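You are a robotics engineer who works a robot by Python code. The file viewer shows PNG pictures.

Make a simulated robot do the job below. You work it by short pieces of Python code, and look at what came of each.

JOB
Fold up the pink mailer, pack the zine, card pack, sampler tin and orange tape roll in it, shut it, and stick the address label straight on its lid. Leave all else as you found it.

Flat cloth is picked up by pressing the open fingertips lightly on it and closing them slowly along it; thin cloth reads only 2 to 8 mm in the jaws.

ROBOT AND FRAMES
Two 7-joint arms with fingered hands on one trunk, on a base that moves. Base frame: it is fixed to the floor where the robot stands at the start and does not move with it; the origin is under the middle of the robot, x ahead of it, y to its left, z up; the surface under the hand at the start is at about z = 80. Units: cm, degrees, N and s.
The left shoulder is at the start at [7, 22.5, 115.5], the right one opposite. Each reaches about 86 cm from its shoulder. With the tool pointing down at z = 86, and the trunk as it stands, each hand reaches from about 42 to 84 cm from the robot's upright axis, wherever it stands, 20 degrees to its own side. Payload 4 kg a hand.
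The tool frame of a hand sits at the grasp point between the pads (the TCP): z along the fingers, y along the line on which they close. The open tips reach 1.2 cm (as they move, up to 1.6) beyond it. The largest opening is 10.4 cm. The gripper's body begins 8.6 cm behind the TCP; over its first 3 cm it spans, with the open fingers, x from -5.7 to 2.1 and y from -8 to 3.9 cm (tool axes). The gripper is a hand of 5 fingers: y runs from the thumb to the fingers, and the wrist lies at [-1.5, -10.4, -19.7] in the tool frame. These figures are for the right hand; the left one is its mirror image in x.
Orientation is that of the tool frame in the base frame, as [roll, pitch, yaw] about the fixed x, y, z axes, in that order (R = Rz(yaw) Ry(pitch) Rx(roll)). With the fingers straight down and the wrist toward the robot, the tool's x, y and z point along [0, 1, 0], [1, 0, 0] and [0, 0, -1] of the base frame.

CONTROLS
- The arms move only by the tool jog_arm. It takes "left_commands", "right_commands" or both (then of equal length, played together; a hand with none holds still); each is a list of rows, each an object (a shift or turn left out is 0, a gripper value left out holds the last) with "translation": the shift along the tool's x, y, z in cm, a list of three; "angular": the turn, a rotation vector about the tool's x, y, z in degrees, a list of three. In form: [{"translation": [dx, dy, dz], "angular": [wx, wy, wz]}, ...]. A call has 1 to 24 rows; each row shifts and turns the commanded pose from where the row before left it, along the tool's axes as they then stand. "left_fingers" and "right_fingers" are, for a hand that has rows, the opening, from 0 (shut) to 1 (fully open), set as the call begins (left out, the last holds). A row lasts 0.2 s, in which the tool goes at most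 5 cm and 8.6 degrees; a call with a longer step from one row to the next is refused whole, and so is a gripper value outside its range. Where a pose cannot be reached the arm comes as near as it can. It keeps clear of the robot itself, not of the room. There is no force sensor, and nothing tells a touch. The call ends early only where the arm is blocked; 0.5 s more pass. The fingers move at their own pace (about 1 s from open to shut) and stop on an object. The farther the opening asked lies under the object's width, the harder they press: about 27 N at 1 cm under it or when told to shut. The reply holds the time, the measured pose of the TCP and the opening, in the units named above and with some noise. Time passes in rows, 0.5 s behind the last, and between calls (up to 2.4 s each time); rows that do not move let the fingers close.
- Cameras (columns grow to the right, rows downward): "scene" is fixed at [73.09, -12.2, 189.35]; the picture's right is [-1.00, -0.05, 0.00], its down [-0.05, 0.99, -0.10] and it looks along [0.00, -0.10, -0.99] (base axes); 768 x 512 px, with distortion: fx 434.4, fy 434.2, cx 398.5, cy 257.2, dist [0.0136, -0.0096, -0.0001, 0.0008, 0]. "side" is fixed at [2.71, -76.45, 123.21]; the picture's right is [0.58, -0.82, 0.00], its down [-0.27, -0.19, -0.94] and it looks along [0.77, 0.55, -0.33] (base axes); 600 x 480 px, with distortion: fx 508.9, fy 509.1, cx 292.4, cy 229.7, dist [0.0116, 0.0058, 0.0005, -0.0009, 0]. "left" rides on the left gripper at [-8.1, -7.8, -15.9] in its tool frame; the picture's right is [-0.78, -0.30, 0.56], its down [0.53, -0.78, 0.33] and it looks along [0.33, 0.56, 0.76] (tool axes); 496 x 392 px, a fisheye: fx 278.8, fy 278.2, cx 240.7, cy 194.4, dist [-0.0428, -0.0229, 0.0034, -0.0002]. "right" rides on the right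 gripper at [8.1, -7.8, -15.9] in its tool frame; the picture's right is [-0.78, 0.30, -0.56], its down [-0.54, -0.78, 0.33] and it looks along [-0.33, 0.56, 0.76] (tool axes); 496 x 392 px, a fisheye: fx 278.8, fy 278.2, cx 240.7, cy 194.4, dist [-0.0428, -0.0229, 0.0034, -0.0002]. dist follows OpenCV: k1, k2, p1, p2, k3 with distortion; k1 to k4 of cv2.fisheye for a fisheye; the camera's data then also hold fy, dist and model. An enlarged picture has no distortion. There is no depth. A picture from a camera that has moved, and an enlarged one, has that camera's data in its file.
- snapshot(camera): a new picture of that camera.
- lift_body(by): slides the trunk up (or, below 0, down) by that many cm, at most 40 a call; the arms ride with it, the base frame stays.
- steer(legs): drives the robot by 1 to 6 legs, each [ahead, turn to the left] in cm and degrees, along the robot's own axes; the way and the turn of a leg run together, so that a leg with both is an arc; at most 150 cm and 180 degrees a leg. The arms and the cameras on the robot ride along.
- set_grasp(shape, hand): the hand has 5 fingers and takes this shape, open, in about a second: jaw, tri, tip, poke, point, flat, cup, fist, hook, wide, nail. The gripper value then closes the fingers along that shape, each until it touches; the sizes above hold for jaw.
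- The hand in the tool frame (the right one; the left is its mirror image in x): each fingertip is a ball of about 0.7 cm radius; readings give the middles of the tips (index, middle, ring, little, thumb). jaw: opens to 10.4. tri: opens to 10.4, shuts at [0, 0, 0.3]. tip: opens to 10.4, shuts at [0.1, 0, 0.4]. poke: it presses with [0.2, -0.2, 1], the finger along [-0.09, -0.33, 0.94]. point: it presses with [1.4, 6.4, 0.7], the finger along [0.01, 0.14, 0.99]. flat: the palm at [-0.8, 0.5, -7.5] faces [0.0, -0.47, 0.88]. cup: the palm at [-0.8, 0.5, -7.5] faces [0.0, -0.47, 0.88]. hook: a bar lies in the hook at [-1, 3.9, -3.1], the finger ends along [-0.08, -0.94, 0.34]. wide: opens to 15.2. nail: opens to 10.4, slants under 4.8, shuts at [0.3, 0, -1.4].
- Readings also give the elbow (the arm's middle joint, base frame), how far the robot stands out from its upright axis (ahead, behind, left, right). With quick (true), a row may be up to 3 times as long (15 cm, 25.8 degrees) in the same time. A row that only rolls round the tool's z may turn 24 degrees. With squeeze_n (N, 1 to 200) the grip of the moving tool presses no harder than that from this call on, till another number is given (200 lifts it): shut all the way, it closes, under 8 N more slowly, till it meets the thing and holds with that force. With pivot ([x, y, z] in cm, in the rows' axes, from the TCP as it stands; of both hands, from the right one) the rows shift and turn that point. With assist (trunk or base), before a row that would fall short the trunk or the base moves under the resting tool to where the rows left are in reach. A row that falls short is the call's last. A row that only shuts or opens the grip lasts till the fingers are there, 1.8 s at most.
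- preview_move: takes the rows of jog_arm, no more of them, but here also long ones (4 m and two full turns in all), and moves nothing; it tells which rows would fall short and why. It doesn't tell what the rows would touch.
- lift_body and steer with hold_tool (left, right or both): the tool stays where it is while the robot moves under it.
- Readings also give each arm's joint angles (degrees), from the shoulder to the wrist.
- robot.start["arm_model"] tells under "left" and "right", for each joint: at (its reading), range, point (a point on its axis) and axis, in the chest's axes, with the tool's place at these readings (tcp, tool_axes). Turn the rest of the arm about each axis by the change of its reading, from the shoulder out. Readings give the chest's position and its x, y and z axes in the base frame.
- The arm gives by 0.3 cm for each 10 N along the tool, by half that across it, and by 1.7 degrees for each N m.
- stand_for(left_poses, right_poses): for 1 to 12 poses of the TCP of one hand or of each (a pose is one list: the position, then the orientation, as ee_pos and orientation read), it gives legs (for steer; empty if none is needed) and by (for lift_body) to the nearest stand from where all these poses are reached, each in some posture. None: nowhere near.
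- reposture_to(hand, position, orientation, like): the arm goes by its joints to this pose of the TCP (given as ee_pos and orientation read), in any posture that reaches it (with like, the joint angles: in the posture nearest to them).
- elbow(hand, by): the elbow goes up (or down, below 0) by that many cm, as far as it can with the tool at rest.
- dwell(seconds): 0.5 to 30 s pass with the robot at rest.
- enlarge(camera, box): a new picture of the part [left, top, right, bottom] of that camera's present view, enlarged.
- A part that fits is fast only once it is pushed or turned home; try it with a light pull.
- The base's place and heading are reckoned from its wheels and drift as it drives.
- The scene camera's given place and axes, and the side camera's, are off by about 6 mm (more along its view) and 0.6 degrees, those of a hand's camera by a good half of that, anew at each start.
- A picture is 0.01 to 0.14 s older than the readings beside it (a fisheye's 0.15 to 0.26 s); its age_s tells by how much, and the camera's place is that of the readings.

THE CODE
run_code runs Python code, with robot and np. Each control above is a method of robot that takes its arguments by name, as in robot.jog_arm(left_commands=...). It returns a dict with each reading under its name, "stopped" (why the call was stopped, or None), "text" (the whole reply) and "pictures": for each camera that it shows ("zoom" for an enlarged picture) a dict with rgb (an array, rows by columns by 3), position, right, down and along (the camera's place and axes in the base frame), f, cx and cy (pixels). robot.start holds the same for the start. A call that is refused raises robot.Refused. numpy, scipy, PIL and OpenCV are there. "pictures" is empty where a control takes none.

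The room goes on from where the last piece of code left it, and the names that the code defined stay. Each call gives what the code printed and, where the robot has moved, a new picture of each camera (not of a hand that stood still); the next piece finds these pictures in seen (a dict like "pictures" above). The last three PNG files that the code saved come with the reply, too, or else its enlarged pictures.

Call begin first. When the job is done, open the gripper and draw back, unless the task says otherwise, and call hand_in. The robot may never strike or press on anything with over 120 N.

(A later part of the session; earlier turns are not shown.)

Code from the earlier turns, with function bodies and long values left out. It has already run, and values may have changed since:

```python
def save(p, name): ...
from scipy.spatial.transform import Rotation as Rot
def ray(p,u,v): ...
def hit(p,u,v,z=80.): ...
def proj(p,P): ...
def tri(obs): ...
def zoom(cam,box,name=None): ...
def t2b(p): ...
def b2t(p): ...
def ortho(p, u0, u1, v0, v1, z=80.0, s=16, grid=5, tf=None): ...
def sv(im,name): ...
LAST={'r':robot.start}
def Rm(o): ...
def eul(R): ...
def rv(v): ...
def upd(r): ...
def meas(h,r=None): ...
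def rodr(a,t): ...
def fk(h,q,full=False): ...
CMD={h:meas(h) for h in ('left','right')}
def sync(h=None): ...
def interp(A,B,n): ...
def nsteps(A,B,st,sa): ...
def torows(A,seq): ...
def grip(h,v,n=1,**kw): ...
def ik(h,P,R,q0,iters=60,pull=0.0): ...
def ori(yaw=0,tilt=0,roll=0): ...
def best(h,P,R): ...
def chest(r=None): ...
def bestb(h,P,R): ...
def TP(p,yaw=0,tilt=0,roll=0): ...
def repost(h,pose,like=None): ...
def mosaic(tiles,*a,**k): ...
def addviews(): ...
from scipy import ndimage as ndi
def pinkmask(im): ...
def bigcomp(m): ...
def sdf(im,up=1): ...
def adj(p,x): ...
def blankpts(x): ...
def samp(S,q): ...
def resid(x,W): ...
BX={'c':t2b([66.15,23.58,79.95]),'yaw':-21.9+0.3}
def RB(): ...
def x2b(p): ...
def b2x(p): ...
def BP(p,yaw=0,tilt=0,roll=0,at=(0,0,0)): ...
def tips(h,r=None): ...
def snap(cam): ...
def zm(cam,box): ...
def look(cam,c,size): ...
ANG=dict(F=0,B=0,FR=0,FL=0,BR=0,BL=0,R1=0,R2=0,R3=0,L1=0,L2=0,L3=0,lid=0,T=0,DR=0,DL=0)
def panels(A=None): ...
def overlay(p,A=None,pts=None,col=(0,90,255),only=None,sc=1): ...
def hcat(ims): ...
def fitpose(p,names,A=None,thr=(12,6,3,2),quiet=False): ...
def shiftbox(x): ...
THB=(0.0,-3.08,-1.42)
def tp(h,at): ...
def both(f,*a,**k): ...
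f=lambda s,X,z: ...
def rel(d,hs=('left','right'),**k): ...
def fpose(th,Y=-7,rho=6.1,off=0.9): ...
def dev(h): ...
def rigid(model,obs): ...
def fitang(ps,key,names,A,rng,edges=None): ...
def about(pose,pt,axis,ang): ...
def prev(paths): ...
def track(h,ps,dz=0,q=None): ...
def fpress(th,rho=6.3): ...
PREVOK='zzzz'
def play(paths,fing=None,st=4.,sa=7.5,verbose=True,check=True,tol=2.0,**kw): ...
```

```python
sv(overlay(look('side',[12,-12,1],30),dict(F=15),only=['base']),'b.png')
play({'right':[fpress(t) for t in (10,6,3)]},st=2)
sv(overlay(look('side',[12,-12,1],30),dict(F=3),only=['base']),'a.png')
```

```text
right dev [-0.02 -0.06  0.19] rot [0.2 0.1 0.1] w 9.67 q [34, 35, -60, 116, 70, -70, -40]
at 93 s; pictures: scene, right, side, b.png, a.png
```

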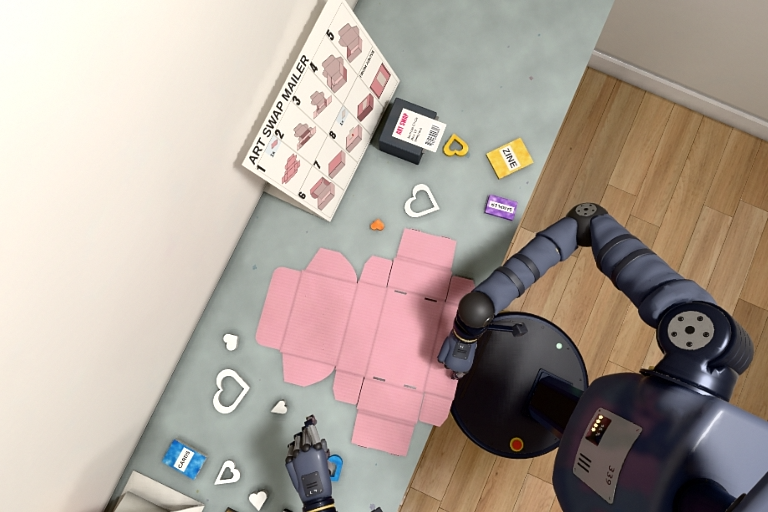

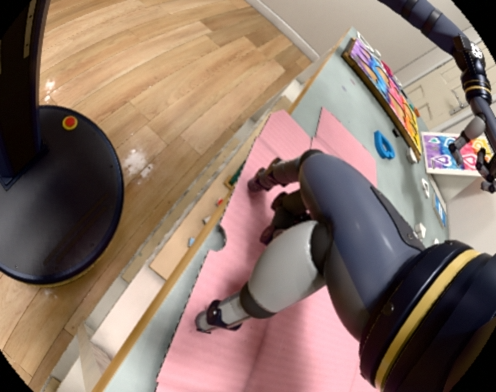

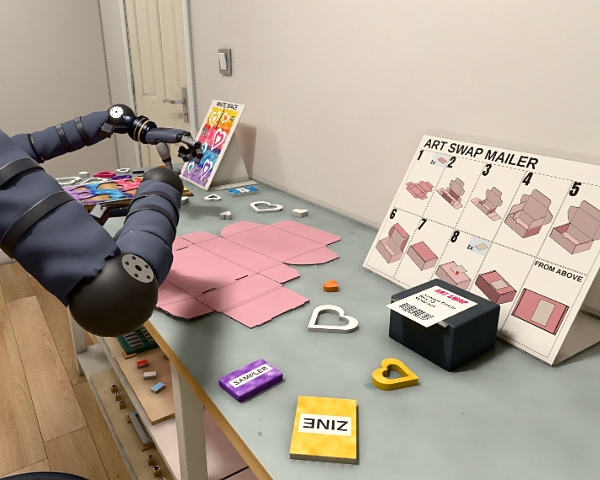

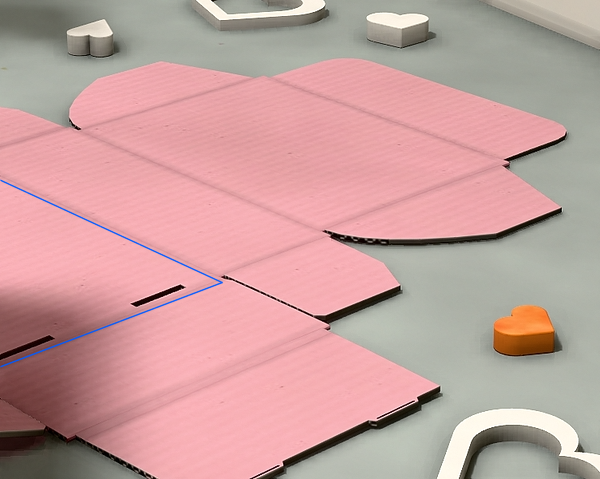

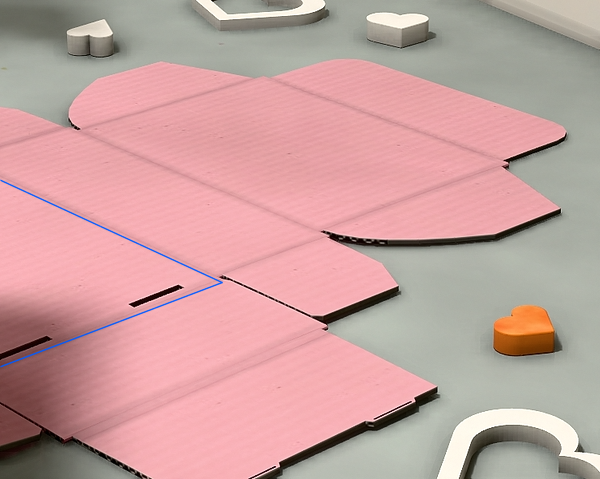

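```python
play({'right':[fpress(t) for t in (10,20,30,45)]+[BP([-12,0,12],90),BP([-10,-14,16],30,10)]},st=3)
upd(robot.set_grasp(shape='nail',hand='right'));upd(robot.set_grasp(shape='tip',hand='left'))
p=look('scene',[5,0,1],80)
shiftbox(fitpose(p,['T','DR','DL','BR','BL','R3','L3'],thr=(5,3,2)));print(b2t(BX['c']),BX['yaw'])
ps=[look('side',[-2,-3,2],40),snap('right'),snap('left')]
a=fitang(ps,'F',['F','FR','FL'],{},np.arange(0,60,1.));print('free',a)
sv(hcat([overlay(q,dict(F=a),only=['F','FR','FL','base']) for q in ps]),'b.png')
```

```text
right dev [ 0.15 -0.09  0.19] rot [ 0.5  0.1 -0.2] w 9.0 q [23, 62, -31, 140, 55, -61, 19]
fit [-0.14 -0.01 -0.3 ] 329 628 0.5
[66.06 22.93 79.95] -11.24836026167392
free 15.0
at 104 s; pictures: scene, right, left, side, b.png
```

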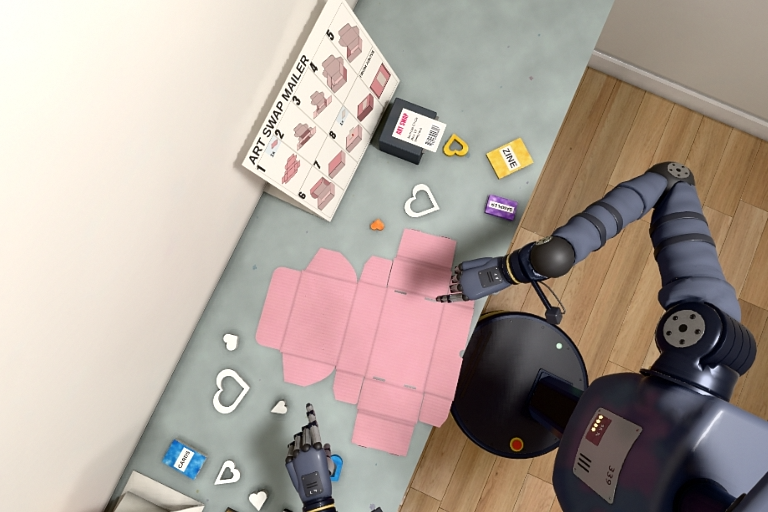

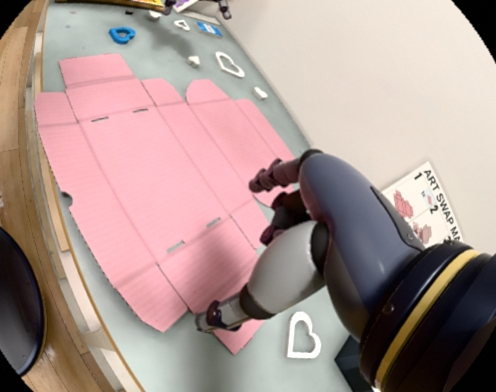

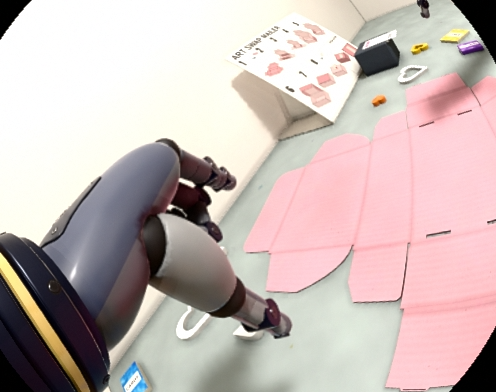

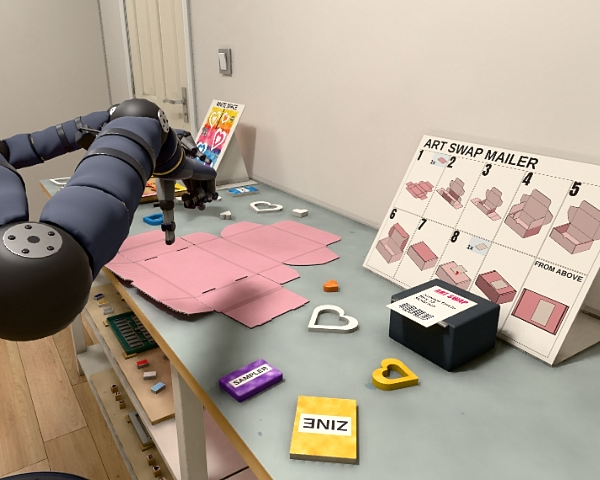

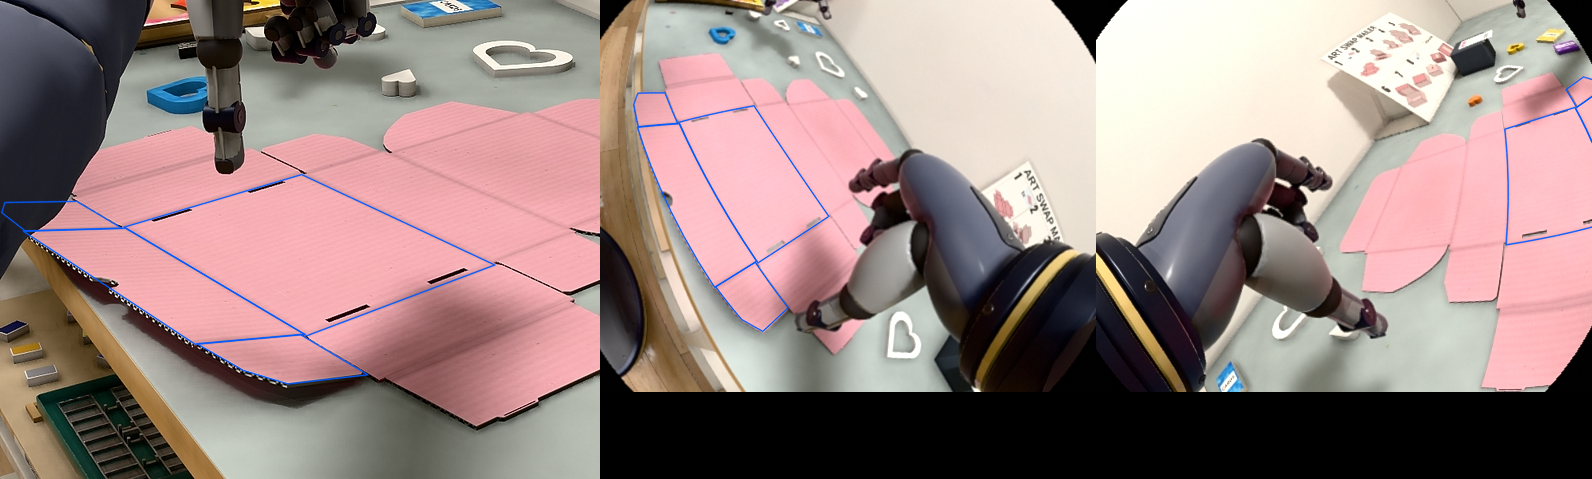

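```python
ANG['F']=15
play({'right':[BP([-8,-14,22],30,0)]},fing={'right':0.45},verbose=False)
upd(robot.lift_body(by=5));sync()
HB=lambda z:BP([10.3,0,z],-90,0,20,at=(0,0,0.25))
print('cam',b2x(HB(1)[0]+HB(1)[1]@[-8.1,-7.8,-15.9]),'wrist',b2x(HB(1)[0]+HB(1)[1]@[1.5,-10.4,-19.7]))
HB=lambda z:BP([10.3,0,z],-90,0,-20,at=(0,0,0.25))
print('cam',b2x(HB(1)[0]+HB(1)[1]@[-8.1,-7.8,-15.9]),'wrist',b2x(HB(1)[0]+HB(1)[1]@[1.5,-10.4,-19.7]))
def bpose(phi,psi,rho,Y=-2.5,tilt=17):
    f=np.radians(phi);a=np.radians(phi+psi)
    return BP([7.3-14.6*np.cos(f)-rho*np.cos(a)-0.9*np.sin(a),Y,0.15+14.6*np.sin(f)+rho*np.sin(a)-0.9*np.cos(a)],10,tilt,at=THB)
prev({'right':[BP([-17,-2.5,8],10,15,at=THB),BP([-16,-2.5,1.0],10,15,at=THB),bpose(0,20,6.2),bpose(15,27,5.4),bpose(40,27,5.3),bpose(62,27,5.3)]})
```

```text
cam [-2.84  7.8  13.41] wrist [ 4.89 10.4  20.26]
cam [ 8.21  7.8  18.95] wrist [18.53 10.4  19.23]
every row is in reach
right fingertips at the last pose, as now bent (base frame): [[74.6, -5.8, 99.9], [70.4, -6.7, 102.1], [69.8, -8.3, 102.9], [69.5, -9.5, 103.4], [68.8, -5.7, 98.1]]
at 108 s; pictures: scene, right, left, side
```

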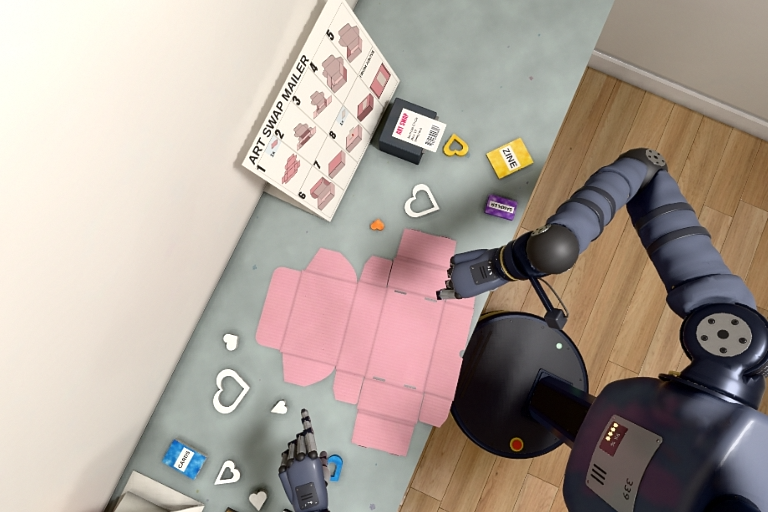

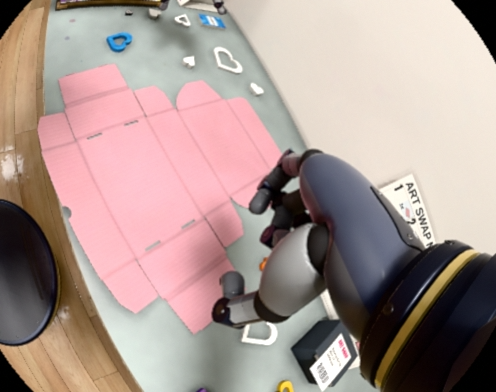

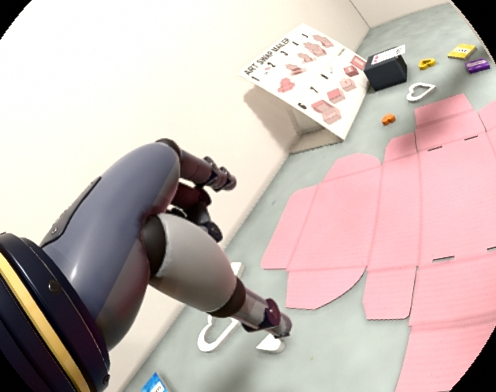

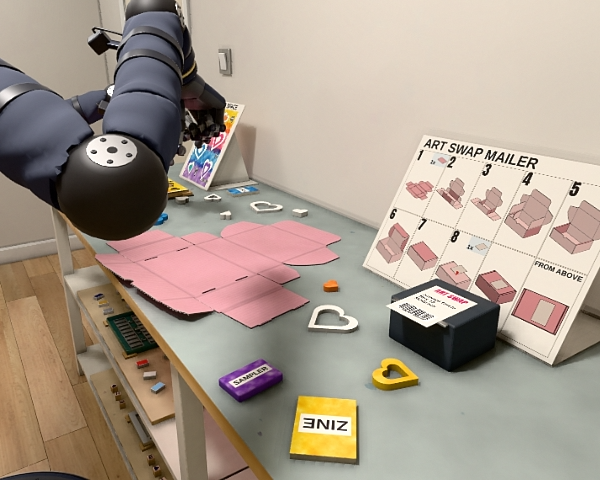

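```python
play({'left':[BP([8,4,14],-85,0,-20),HB(4)],'right':[BP([-14,-6,14],15,15,at=THB),BP([-17,-2.5,6],10,15,at=THB)]},fing={'left':1.0})
play({'left':[HB(1.3),HB(0.55)],'right':[BP([-16.2,-2.5,1.05],10,15,at=THB),BP([-13.4,-2.5,1.05],10,15,at=THB)]},st=1.5)
print(tips('left')[[0,4]],tips('right')[4])
play({'right':[bpose(0,22,6.0),bpose(5,27,5.8),bpose(15,27,5.4),bpose(25,27,5.3)]},st=1.5)
print(dev('left'))
sv(hcat([look('side',[0,0,6],45)['rgb'],snap('left')['rgb']]),'a.png')
```

```text
left dev [0.14 0.14 0.17] rot [-0.2 -0.2  0.1] w 10.16 q [54, 6, -46, 40, 80, -78, -55]
right dev [ 0.06 -0.21 -0.05] rot [-0.4  0.3 -0.1] w 4.5 q [1, 35, -59, 132, -20, -66, 50]
left dev [0.04 0.17 0.41] rot [-0.2 -0.3  0.1] w 10.19 q [54, 3, -45, 31, 80, -76, -62]
right dev [-0.11 -0.23 -0.05] rot [-0.4  0.3 -0.1] w 4.5 q [4, 32, -58, 120, -19, -57, 52]
[[10.24 -5.53  0.94]
 [10.24  6.08  1.1 ]] [-13.57  -2.64   1.06]
right dev [-0.26 -0.26 -0.13] rot [-0.1  0.3 -0.1] w 4.7 q [12, 30, -55, 129, -9, -69, 45]
[ 0.01 -0.11  0.47]
at 116 s; pictures: scene, right, left, side, a.png
```

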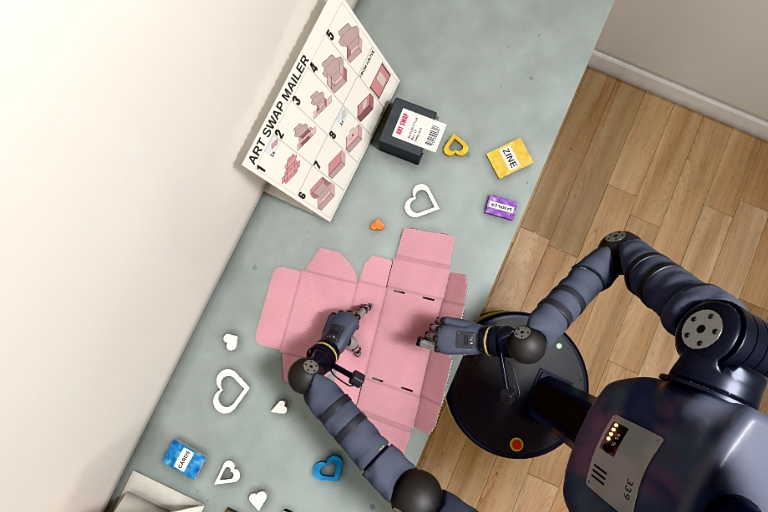

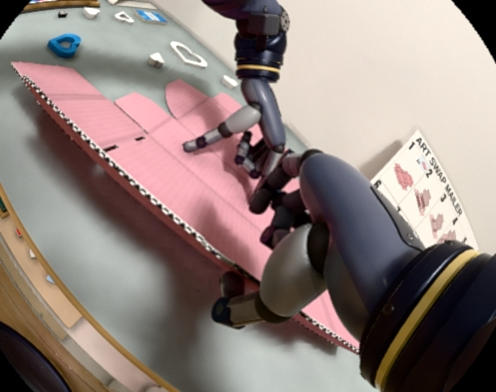

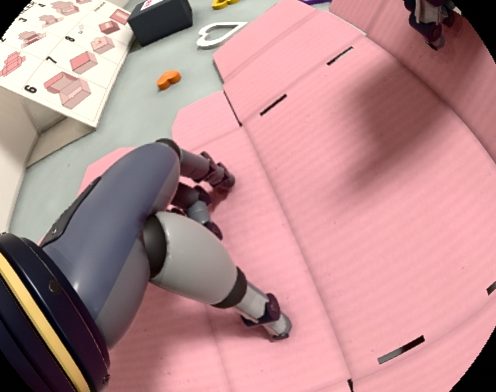

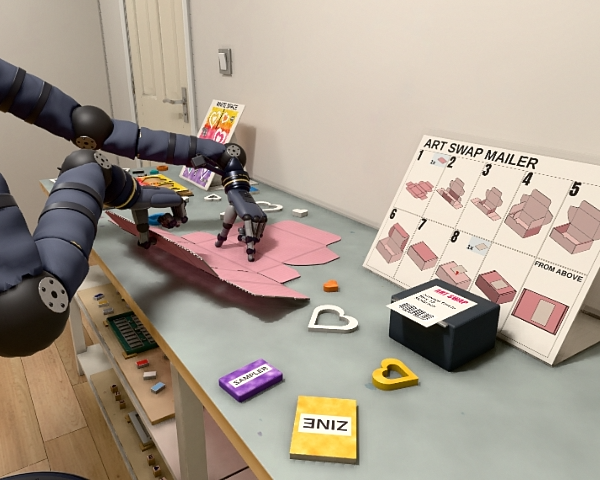

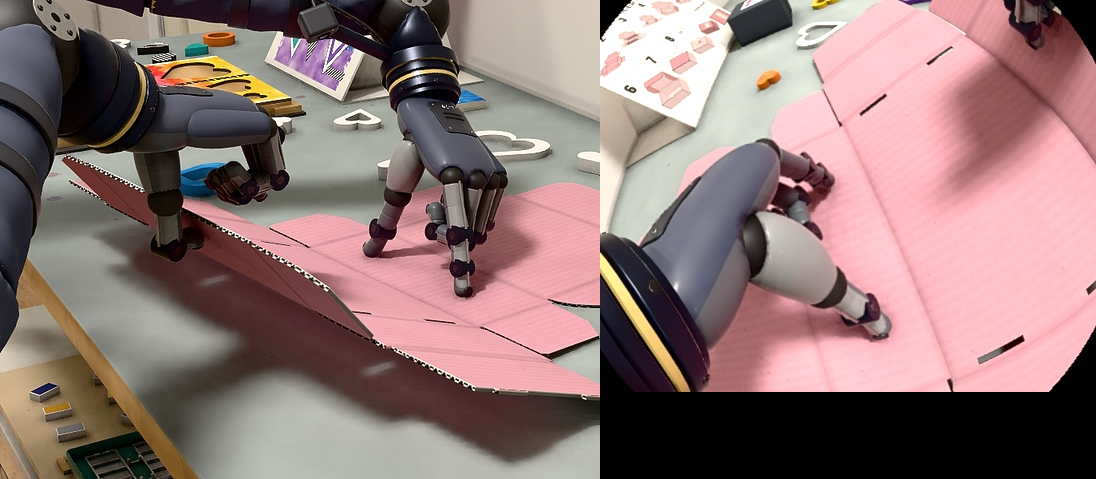

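```python
play({'right':[bpose(t,27,5.3) for t in (32,39,46)]},st=1.5);print(dev('left'))
sv(look('side',[0,0,9],45)['rgb'],'b.png')
play({'right':[bpose(t,27,5.3) for t in (52,57,62)]},st=1.5);print(dev('left'))
sv(hcat([look('side',[0,0,9],45)['rgb'],snap('left')['rgb']]),'a.png')
```

```text
right dev [-0.26 -0.31 -0.11] rot [-0.1  0.3 -0.1] w 4.72 q [23, 25, -52, 128, 2, -77, 41]
[ 0.04 -0.24  0.57]
right dev [-0.03 -0.08 -0.03] rot [-0.1  0.4 -0.1] w 4.68 q [31, 21, -49, 122, 8, -78, 38]
[ 0.03 -0.26  0.57]
at 122 s; pictures: scene, right, left, side, b.png, a.png
```

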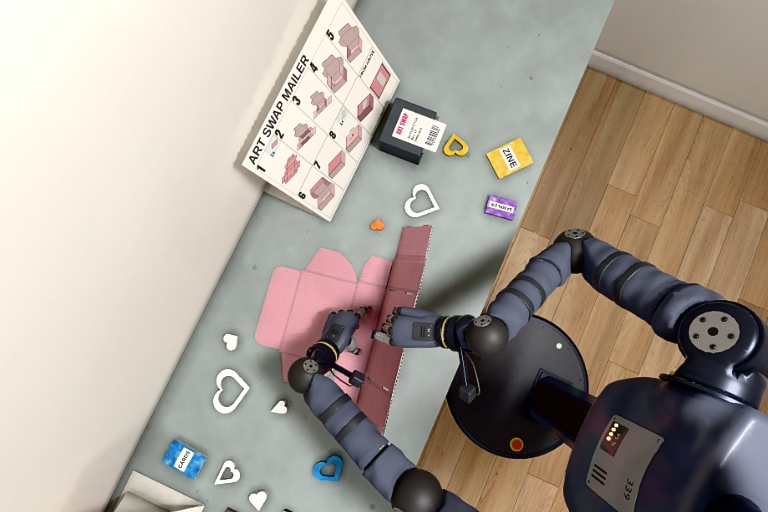

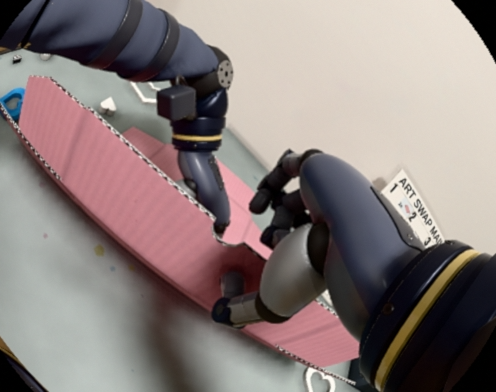

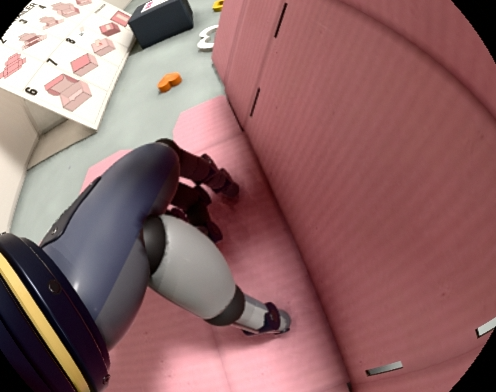

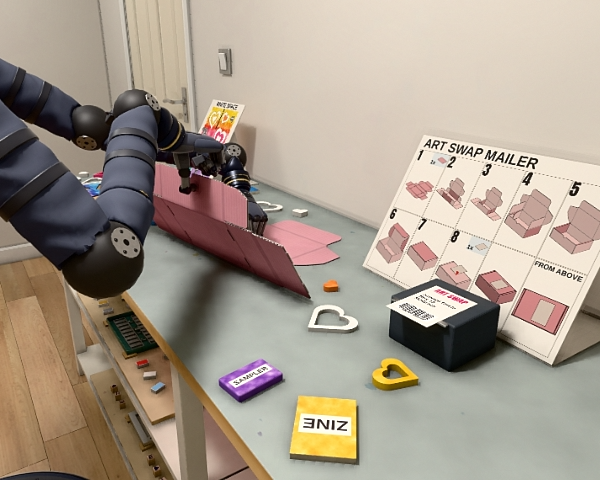

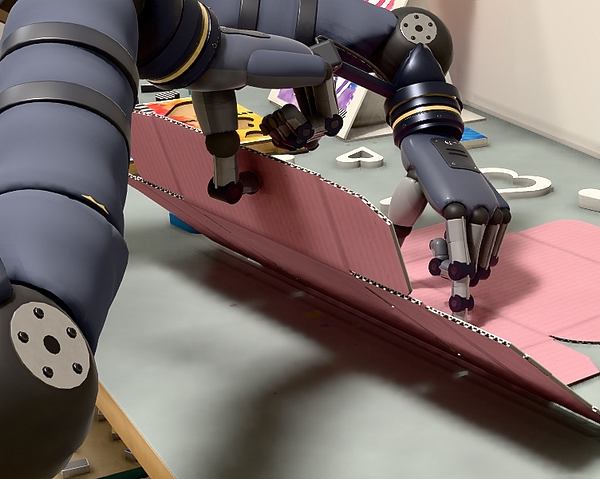

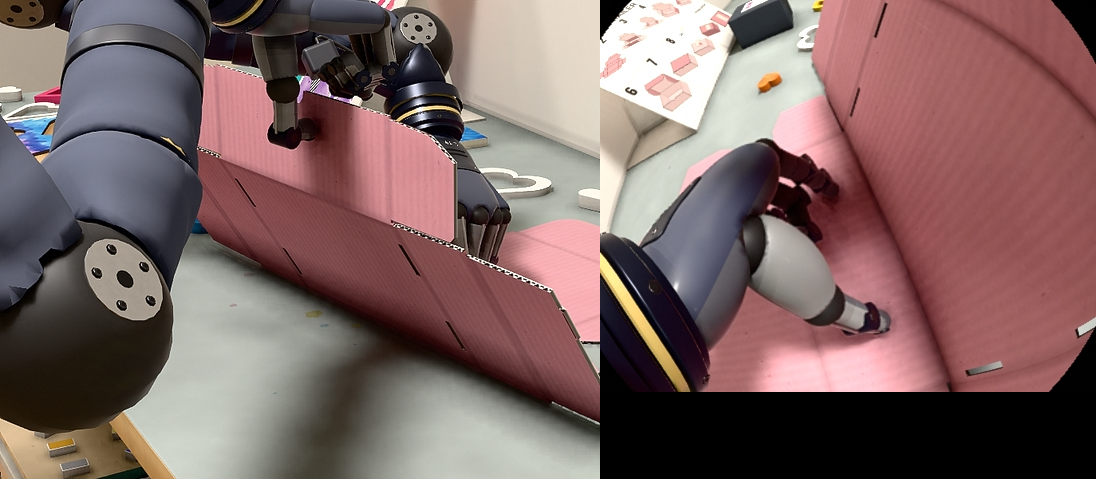

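```python
play({'right':[bpose(t,s,5.3) for t,s in ((52,25),(44,22),(37,19))]},st=2,verbose=False)
sv(look('side',[0,0,9],45)['rgb'],'b.png')
play({'left':[HB(4),BP([12,10,14],-85,0,-15),BP([8,30,22],-70,10,0)]},verbose=False)
play({'right':[bpose(t,s,r_) for t,s,r_ in ((28,19,5.4),(20,19,5.6),(12,19,5.9),(5,19,6.1),(0,18,6.3))]},st=1.5,verbose=False)
sv(hcat([look('side',[5,0,6],55)['rgb'],snap('left')['rgb']]),'a.png')
```

```text
at 133 s; pictures: scene, right, left, side, b.png, a.png
```

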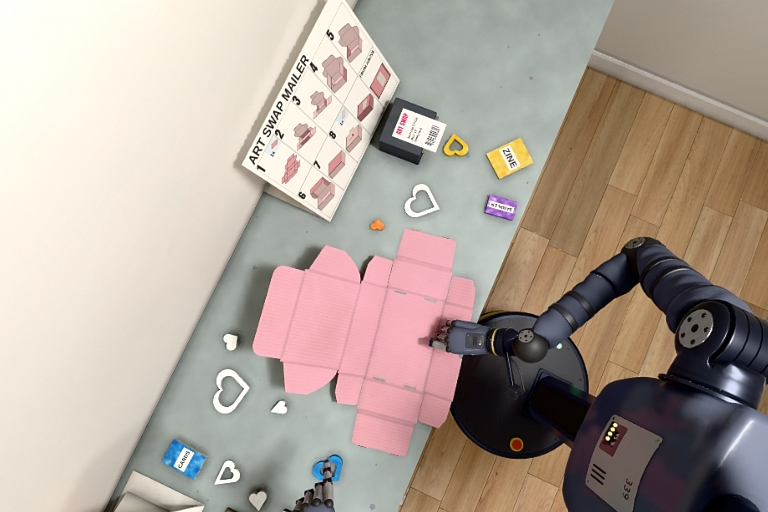

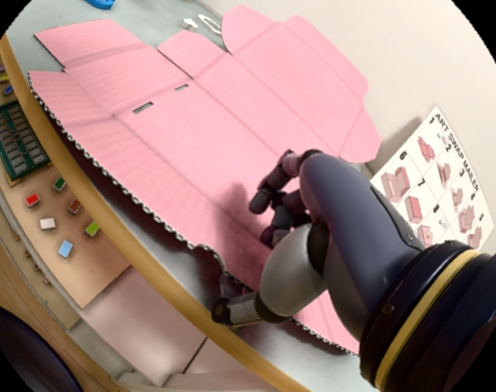

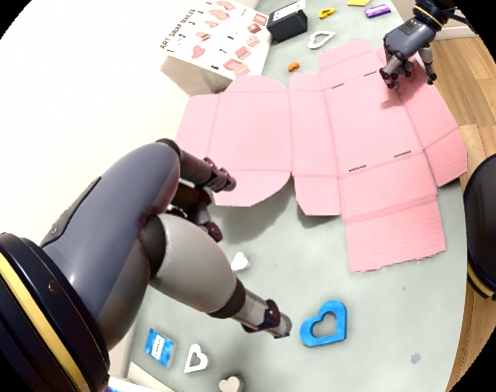

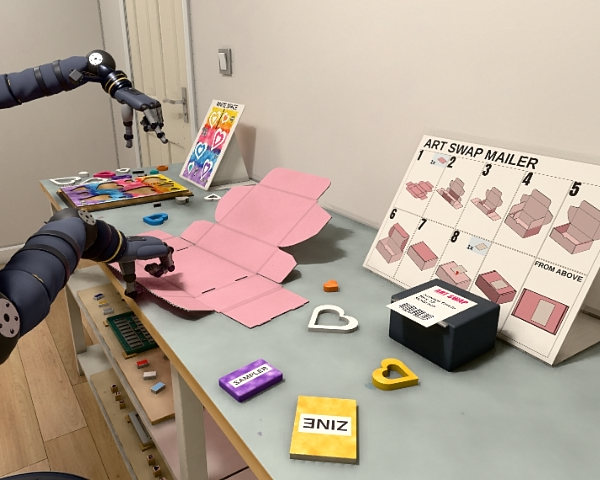

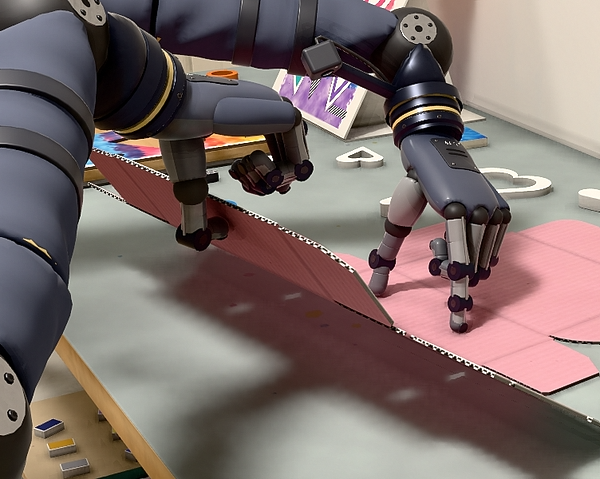

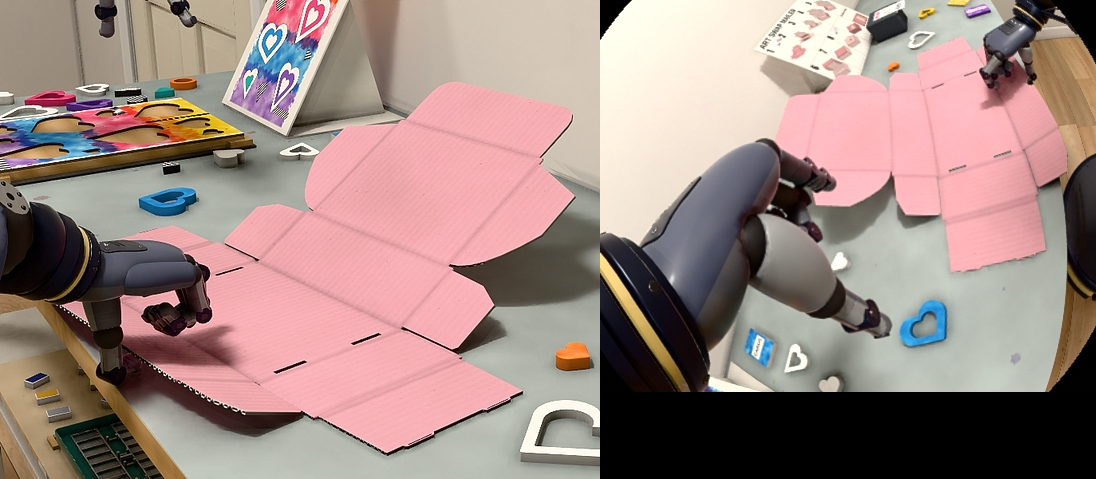

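```python
p=look('scene',[5,0,1],80)
shiftbox(fitpose(p,['R1','L1','R3','L3'],thr=(5,3,2)));print(b2t(BX['c']),BX['yaw'])
ps=[look('side',[15,0,6],55),snap('left')]
ANG['B']=fitang(ps,'B',['B','BR','BL'],{},np.arange(10,60,1.));ANG['lid']=fitang(ps,'lid',['lid','T','DR','DL'],{},np.arange(-10,20,1.));print(ANG)
HF=lambda z:BP([3.8,-1,z],-90,0,-10,at=(0,0,0.25))
play({'left':[BP([3,12,18],-85,0,-10),HF(5),HF(1.3)]},verbose=False)
play({'left':[HF(0.3)]})
def fpose(th,Y=-2.0,rho=6.0,off=0.9):
    t=np.radians(th);P=np.array([-7.3-rho*np.cos(t)-off*np.sin(t),Y,0.15+rho*np.sin(t)-off*np.cos(t)])
    return BP(P,10,np.interp(th,[15,60,100],[17,25,42]),at=THB)
for seg in ((20,30,40,50),(60,70,80,90),(100,108,116)):
    play({'right':[fpose(t) for t in seg]},verbose=False,st=1.5)
    print(seg[-1],dev('left'),dev('right'),LAST['r']['right_width'])
p=look('scene',[0,0,1],70)
print(fitpose(p,['R1','L1','R3','L3'],thr=(8,5,3,2)))
sv(hcat([overlay(q,dict(F=116),only=['F','FR','FL','base','R3']) for q in (look('side',[-2,-3,2],40),p,snap('left'))]),'a.png')
```

```text
fit [-0.02  0.04 -0.17] 105 428 0.52
[66.04 22.96 79.95] -11.419067216112598
{'F': 15, 'B': 33.0, 'FR': 0, 'FL': 0, 'BR': 0, 'BL': 0, 'R1': 0, 'R2': 0, 'R3': 0, 'L1': 0, 'L2': 0, 'L3': 0, 'lid': -1.0, 'T': 0, 'DR': 0, 'DL': 0}
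left dev [ 0.1  -0.18  0.63] rot [-0.3 -0.3  0.1] w 10.19 q [40, 15, -51, 70, 71, -68, -43]
50 [ 0.13 -0.25  0.68] [-0.31 -0.12 -0.11] 4.72
90 [ 0.37 -0.05  0.89] [-0.46 -0.15 -0.18] 4.75
116 [ 0.41 -0.14  0.78] [-0.12 -0.12 -0.1 ] 4.53
fit [ 0.42  0.03 -0.08] 51 428 0.55
[ 0.42  0.03 -0.08]
at 142 s; pictures: scene, right, left, side, a.png
```

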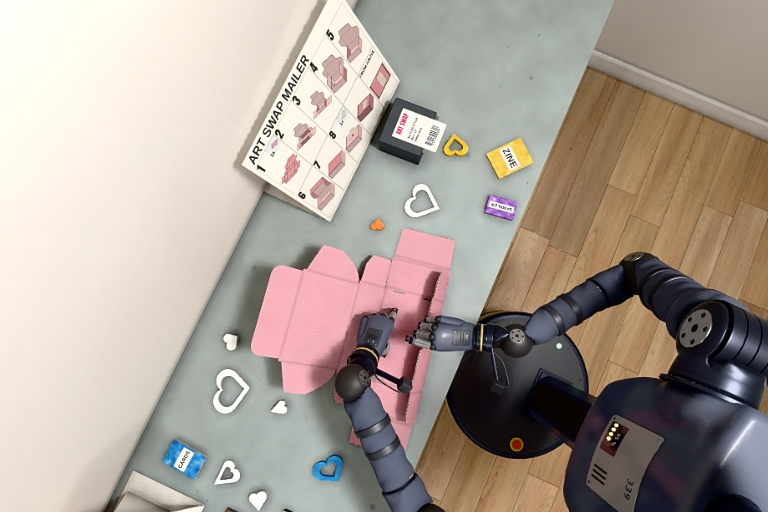

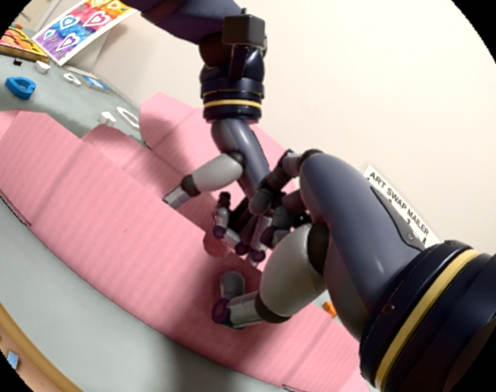

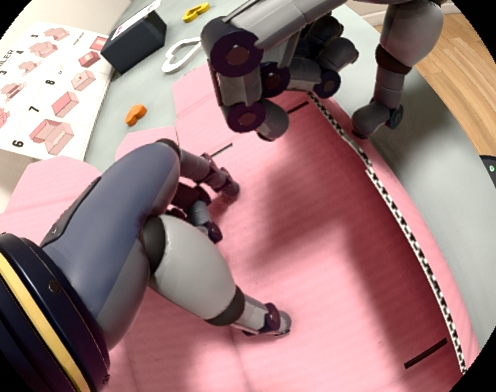

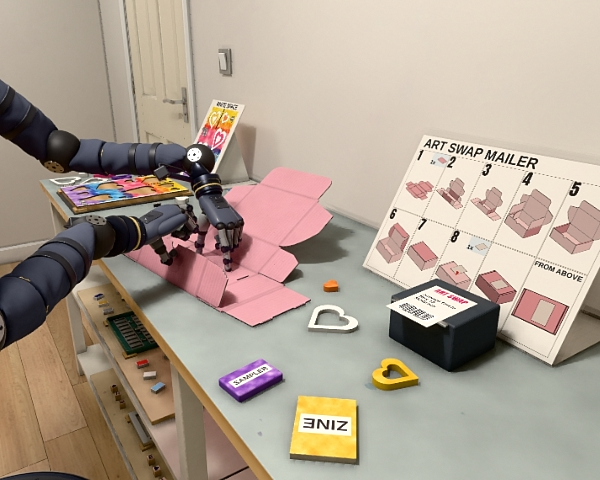

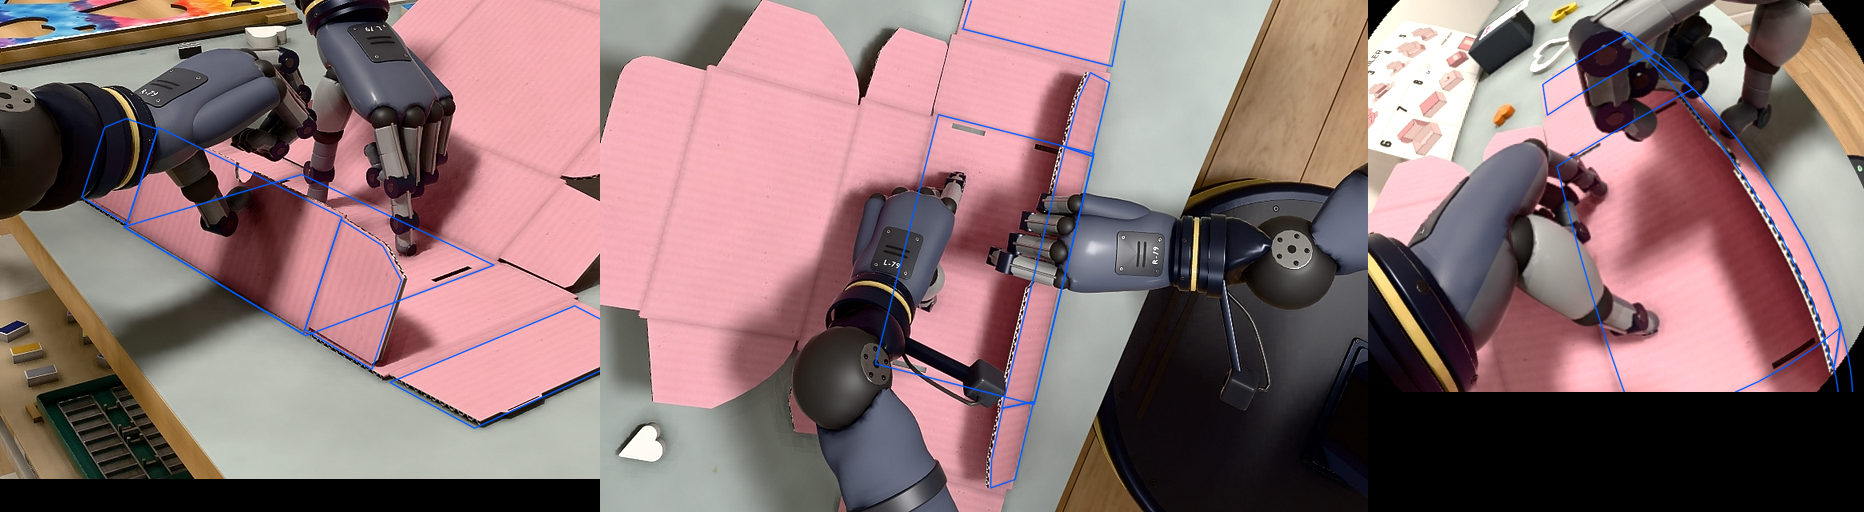

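```python
play({'right':[fpose(t) for t in (105,95,85,75,65,55)]},verbose=False,st=1.5)
p=look('scene',[0,0,1],70)
shiftbox(fitpose(p,['R1','L1','R3','L3'],thr=(8,5,3,2)))
ps=[look('side',[-2,-3,2],40),p,snap('left')]
a=fitang([ps[0],ps[2]],'F',['F','FR','FL'],{},np.arange(50,115,1.));print('free',a)
sv(hcat([overlay(q,dict(F=a),only=['F','FR','FL','base','R3']) for q in ps]),'a.png')
```

```text
fit [ 0.36 -0.01  0.03] 57 428 0.94
free 78.0
at 148 s; pictures: scene, right, side, a.png
```

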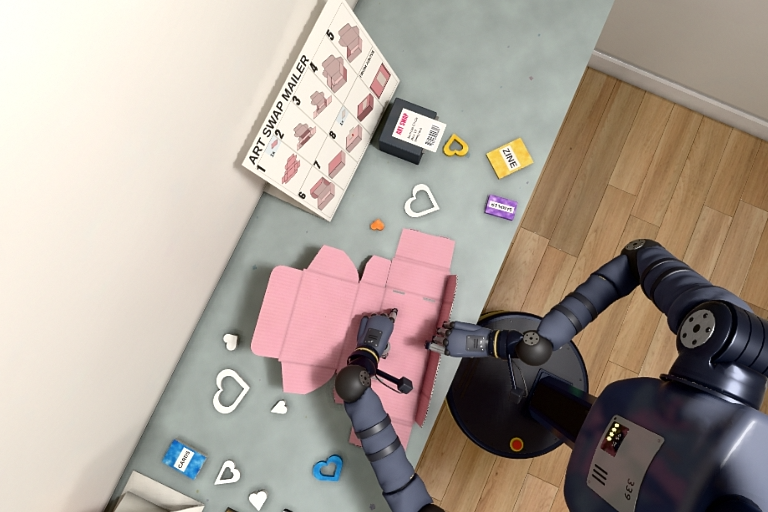

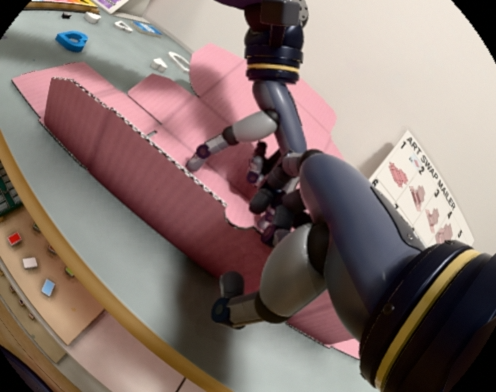

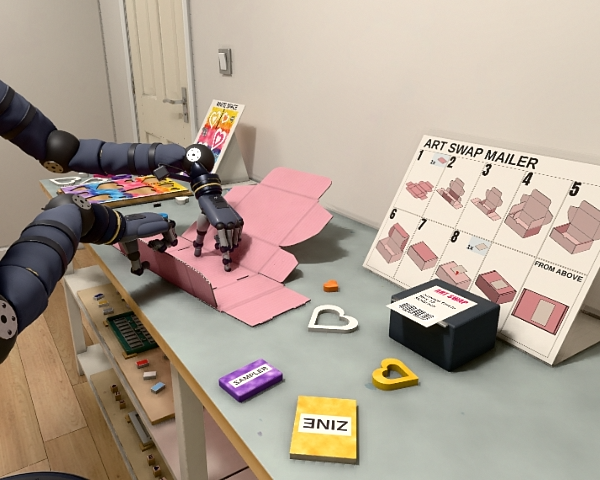

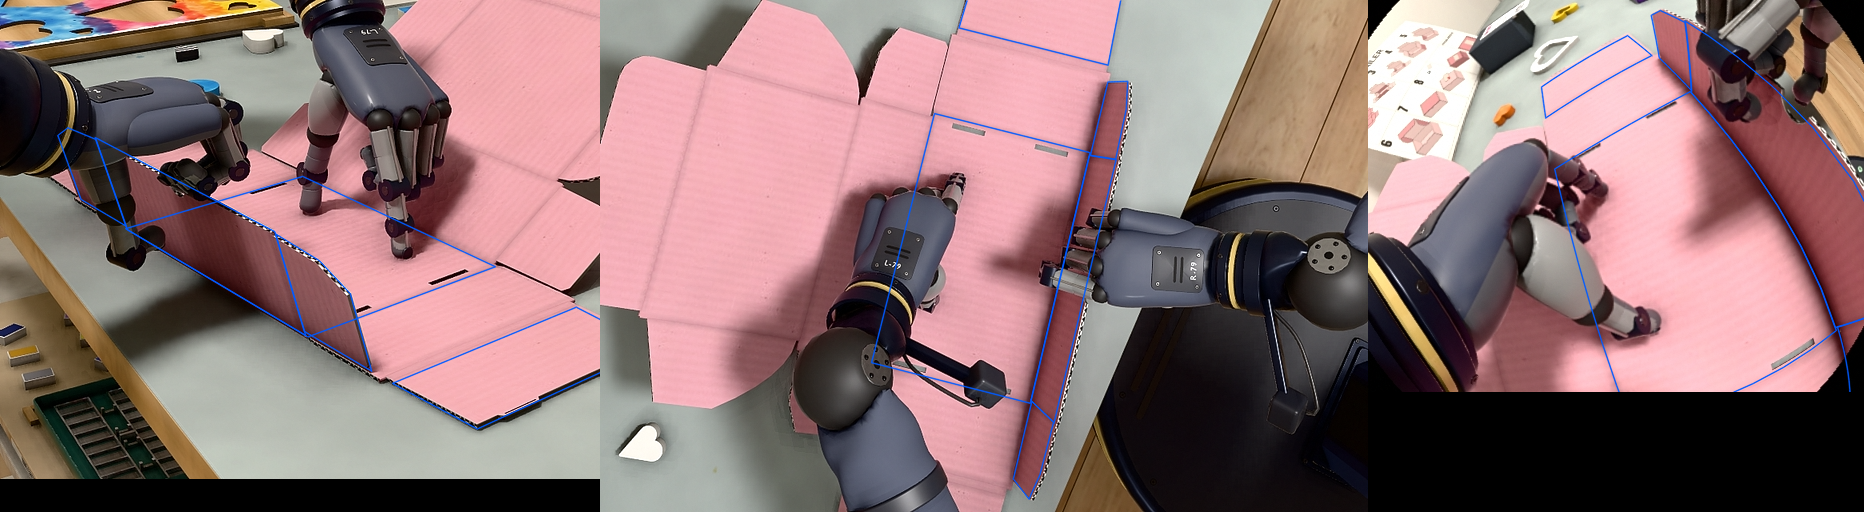

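```python
play({'right':[fpose(t) for t in (70,85,100,112,124,134)]},verbose=False,st=1.5)
print(dev('left'),dev('right'))
ps=[look('side',[-2,-3,2],40),look('scene',[0,0,1],70)]
print('held',fitang(ps,'F',['F','FR','FL'],{},np.arange(110,150,1.)))
play({'right':[fpose(t) for t in (120,105,90,80,72)]},verbose=False,st=1.5)
p=look('scene',[0,0,1],70)
shiftbox(fitpose(p,['R1','L1','R3','L3'],thr=(8,5,3,2)))
ps=[look('side',[-2,-3,2],40),p,snap('left')]
a=fitang([ps[0],ps[2]],'F',['F','FR','FL'],{},np.arange(70,115,1.));print('free',a)
sv(hcat([overlay(q,dict(F=a),only=['F','FR','FL','base','R3']) for q in ps]),'a.png')
```

```text
[ 0.15 -0.05  0.69] [-0.28 -0.15  0.13]
held 133.0
fit [ 0.44  0.3  -1.03] 40 428 0.57
free 95.0
at 158 s; pictures: scene, right, side, a.png
```

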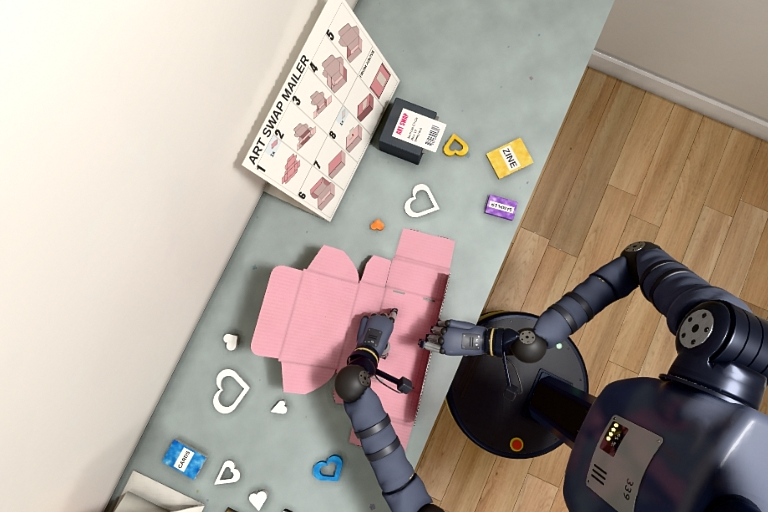

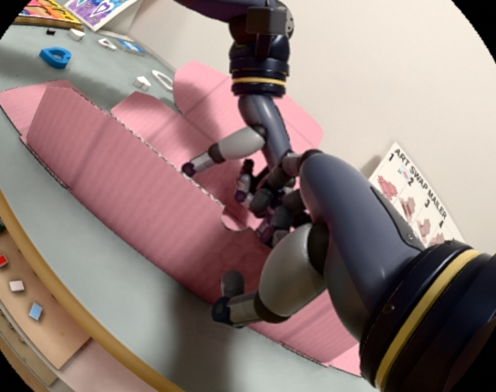

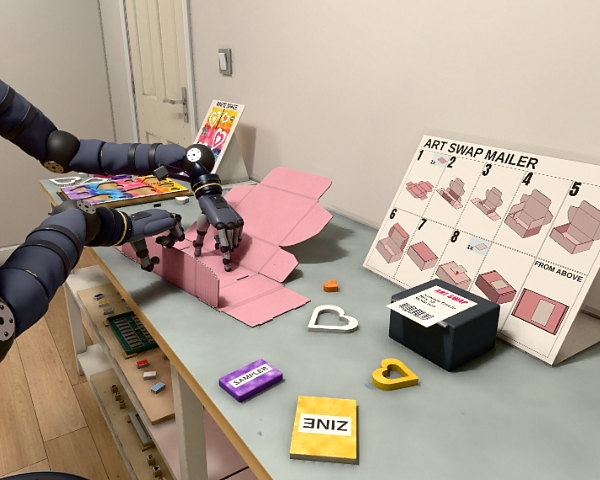

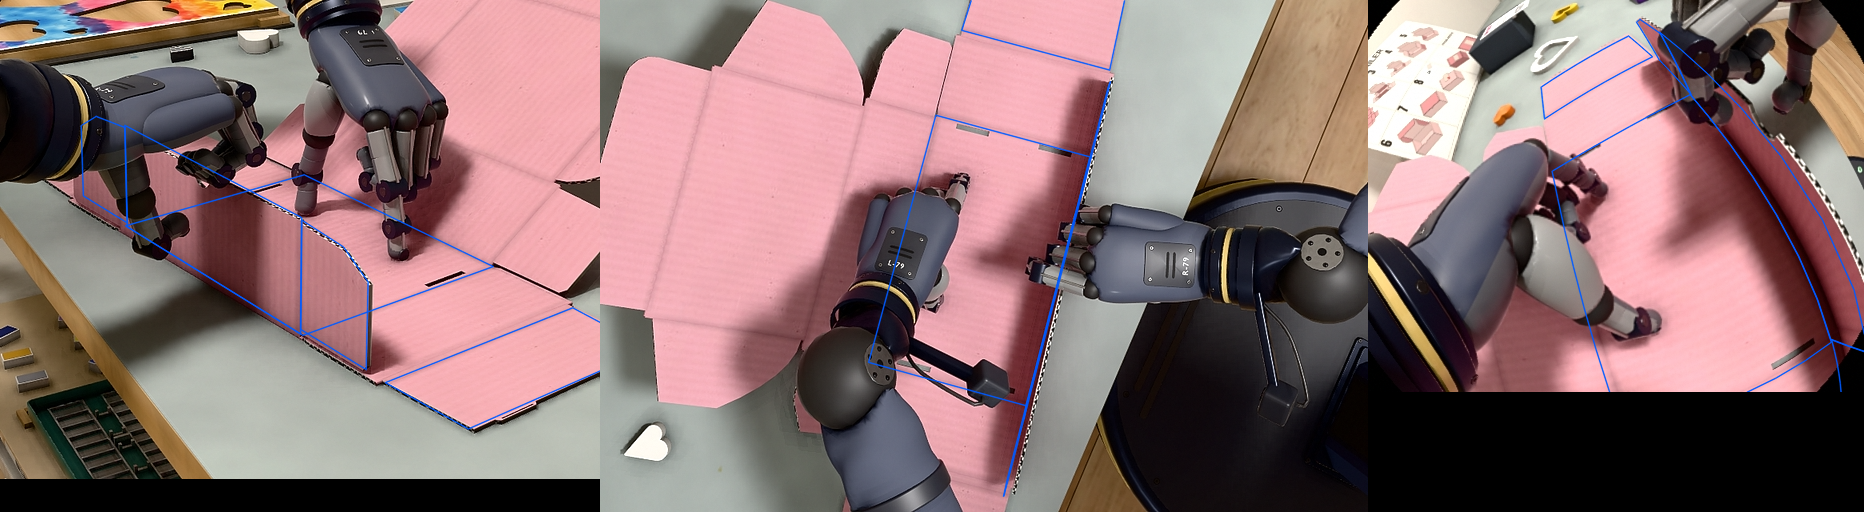

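```python
ANG['F']=93
c=CMD['right'];l=CMD['left']
play({'right':[(c[0]+RB()@[-1,0,10],c[1]),BP([-6,-24,18],25,10)],'left':[(l[0]+RB()@[0,0,12],l[1]),BP([4,22,26],-40,0)]},verbose=False)
upd(robot.set_grasp(shape='tip',hand='right'));r=upd(robot.set_grasp(shape='hook',hand='left'));print(r['left_fingertips'],r['left_width'])
def slotfit(p=None,which=None,apply=True):
    p=p or look('scene',[0,0,0],45)
    im=ortho(p,-10,10,-15,15,z=0.27,s=20,grid=0,tf=x2b).astype(float)
    m=(im[...,0]-im[...,1])<14
    l,n=ndi.label(m);obs=[];mod=[]
    for i,sl in enumerate(ndi.find_objects(l)):
        yy,xx=np.nonzero(l==i+1)
        if not 250<len(yy)<900: continue
        X=10-yy/20;Y=15-xx/20;cov=np.linalg.eigvalsh(np.cov(X,Y))
        if not(0.55<cov[1]<0.95 and cov[0]<0.05): continue
        c=np.array([X.mean(),Y.mean()]);obs.append(c);mod.append([3.86*np.sign(c[0]),10.82*np.sign(c[1])])
    print('slots',np.round(obs,2).tolist())
    if len(obs)<2: return None
    x=rigid(mod,obs)
    if apply: shiftbox(x)
    print('shift',x,'->',b2t(BX['c']),round(BX['yaw'],1));return x
slotfit()
sv(look('side',b2x(meas('left')[0])+[0,0,4],22)['rgb'],'a.png')
```

```text
[[-0.78, 3.5, -1.53], [1.08, 4.07, -0.74], [2.8, 3.42, -1.4], [4.67, 2.5, -2.9], [-4.93, 4.86, -4.17]] 3.99
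slots [[3.65, -11.01], [3.31, 10.65]]
rigid res [0.01 0.01]
shift [-0.38 -0.24  0.91] -> [66.44 23.09 79.95] -11.5
at 166 s; pictures: scene, right, left, side, a.png
```

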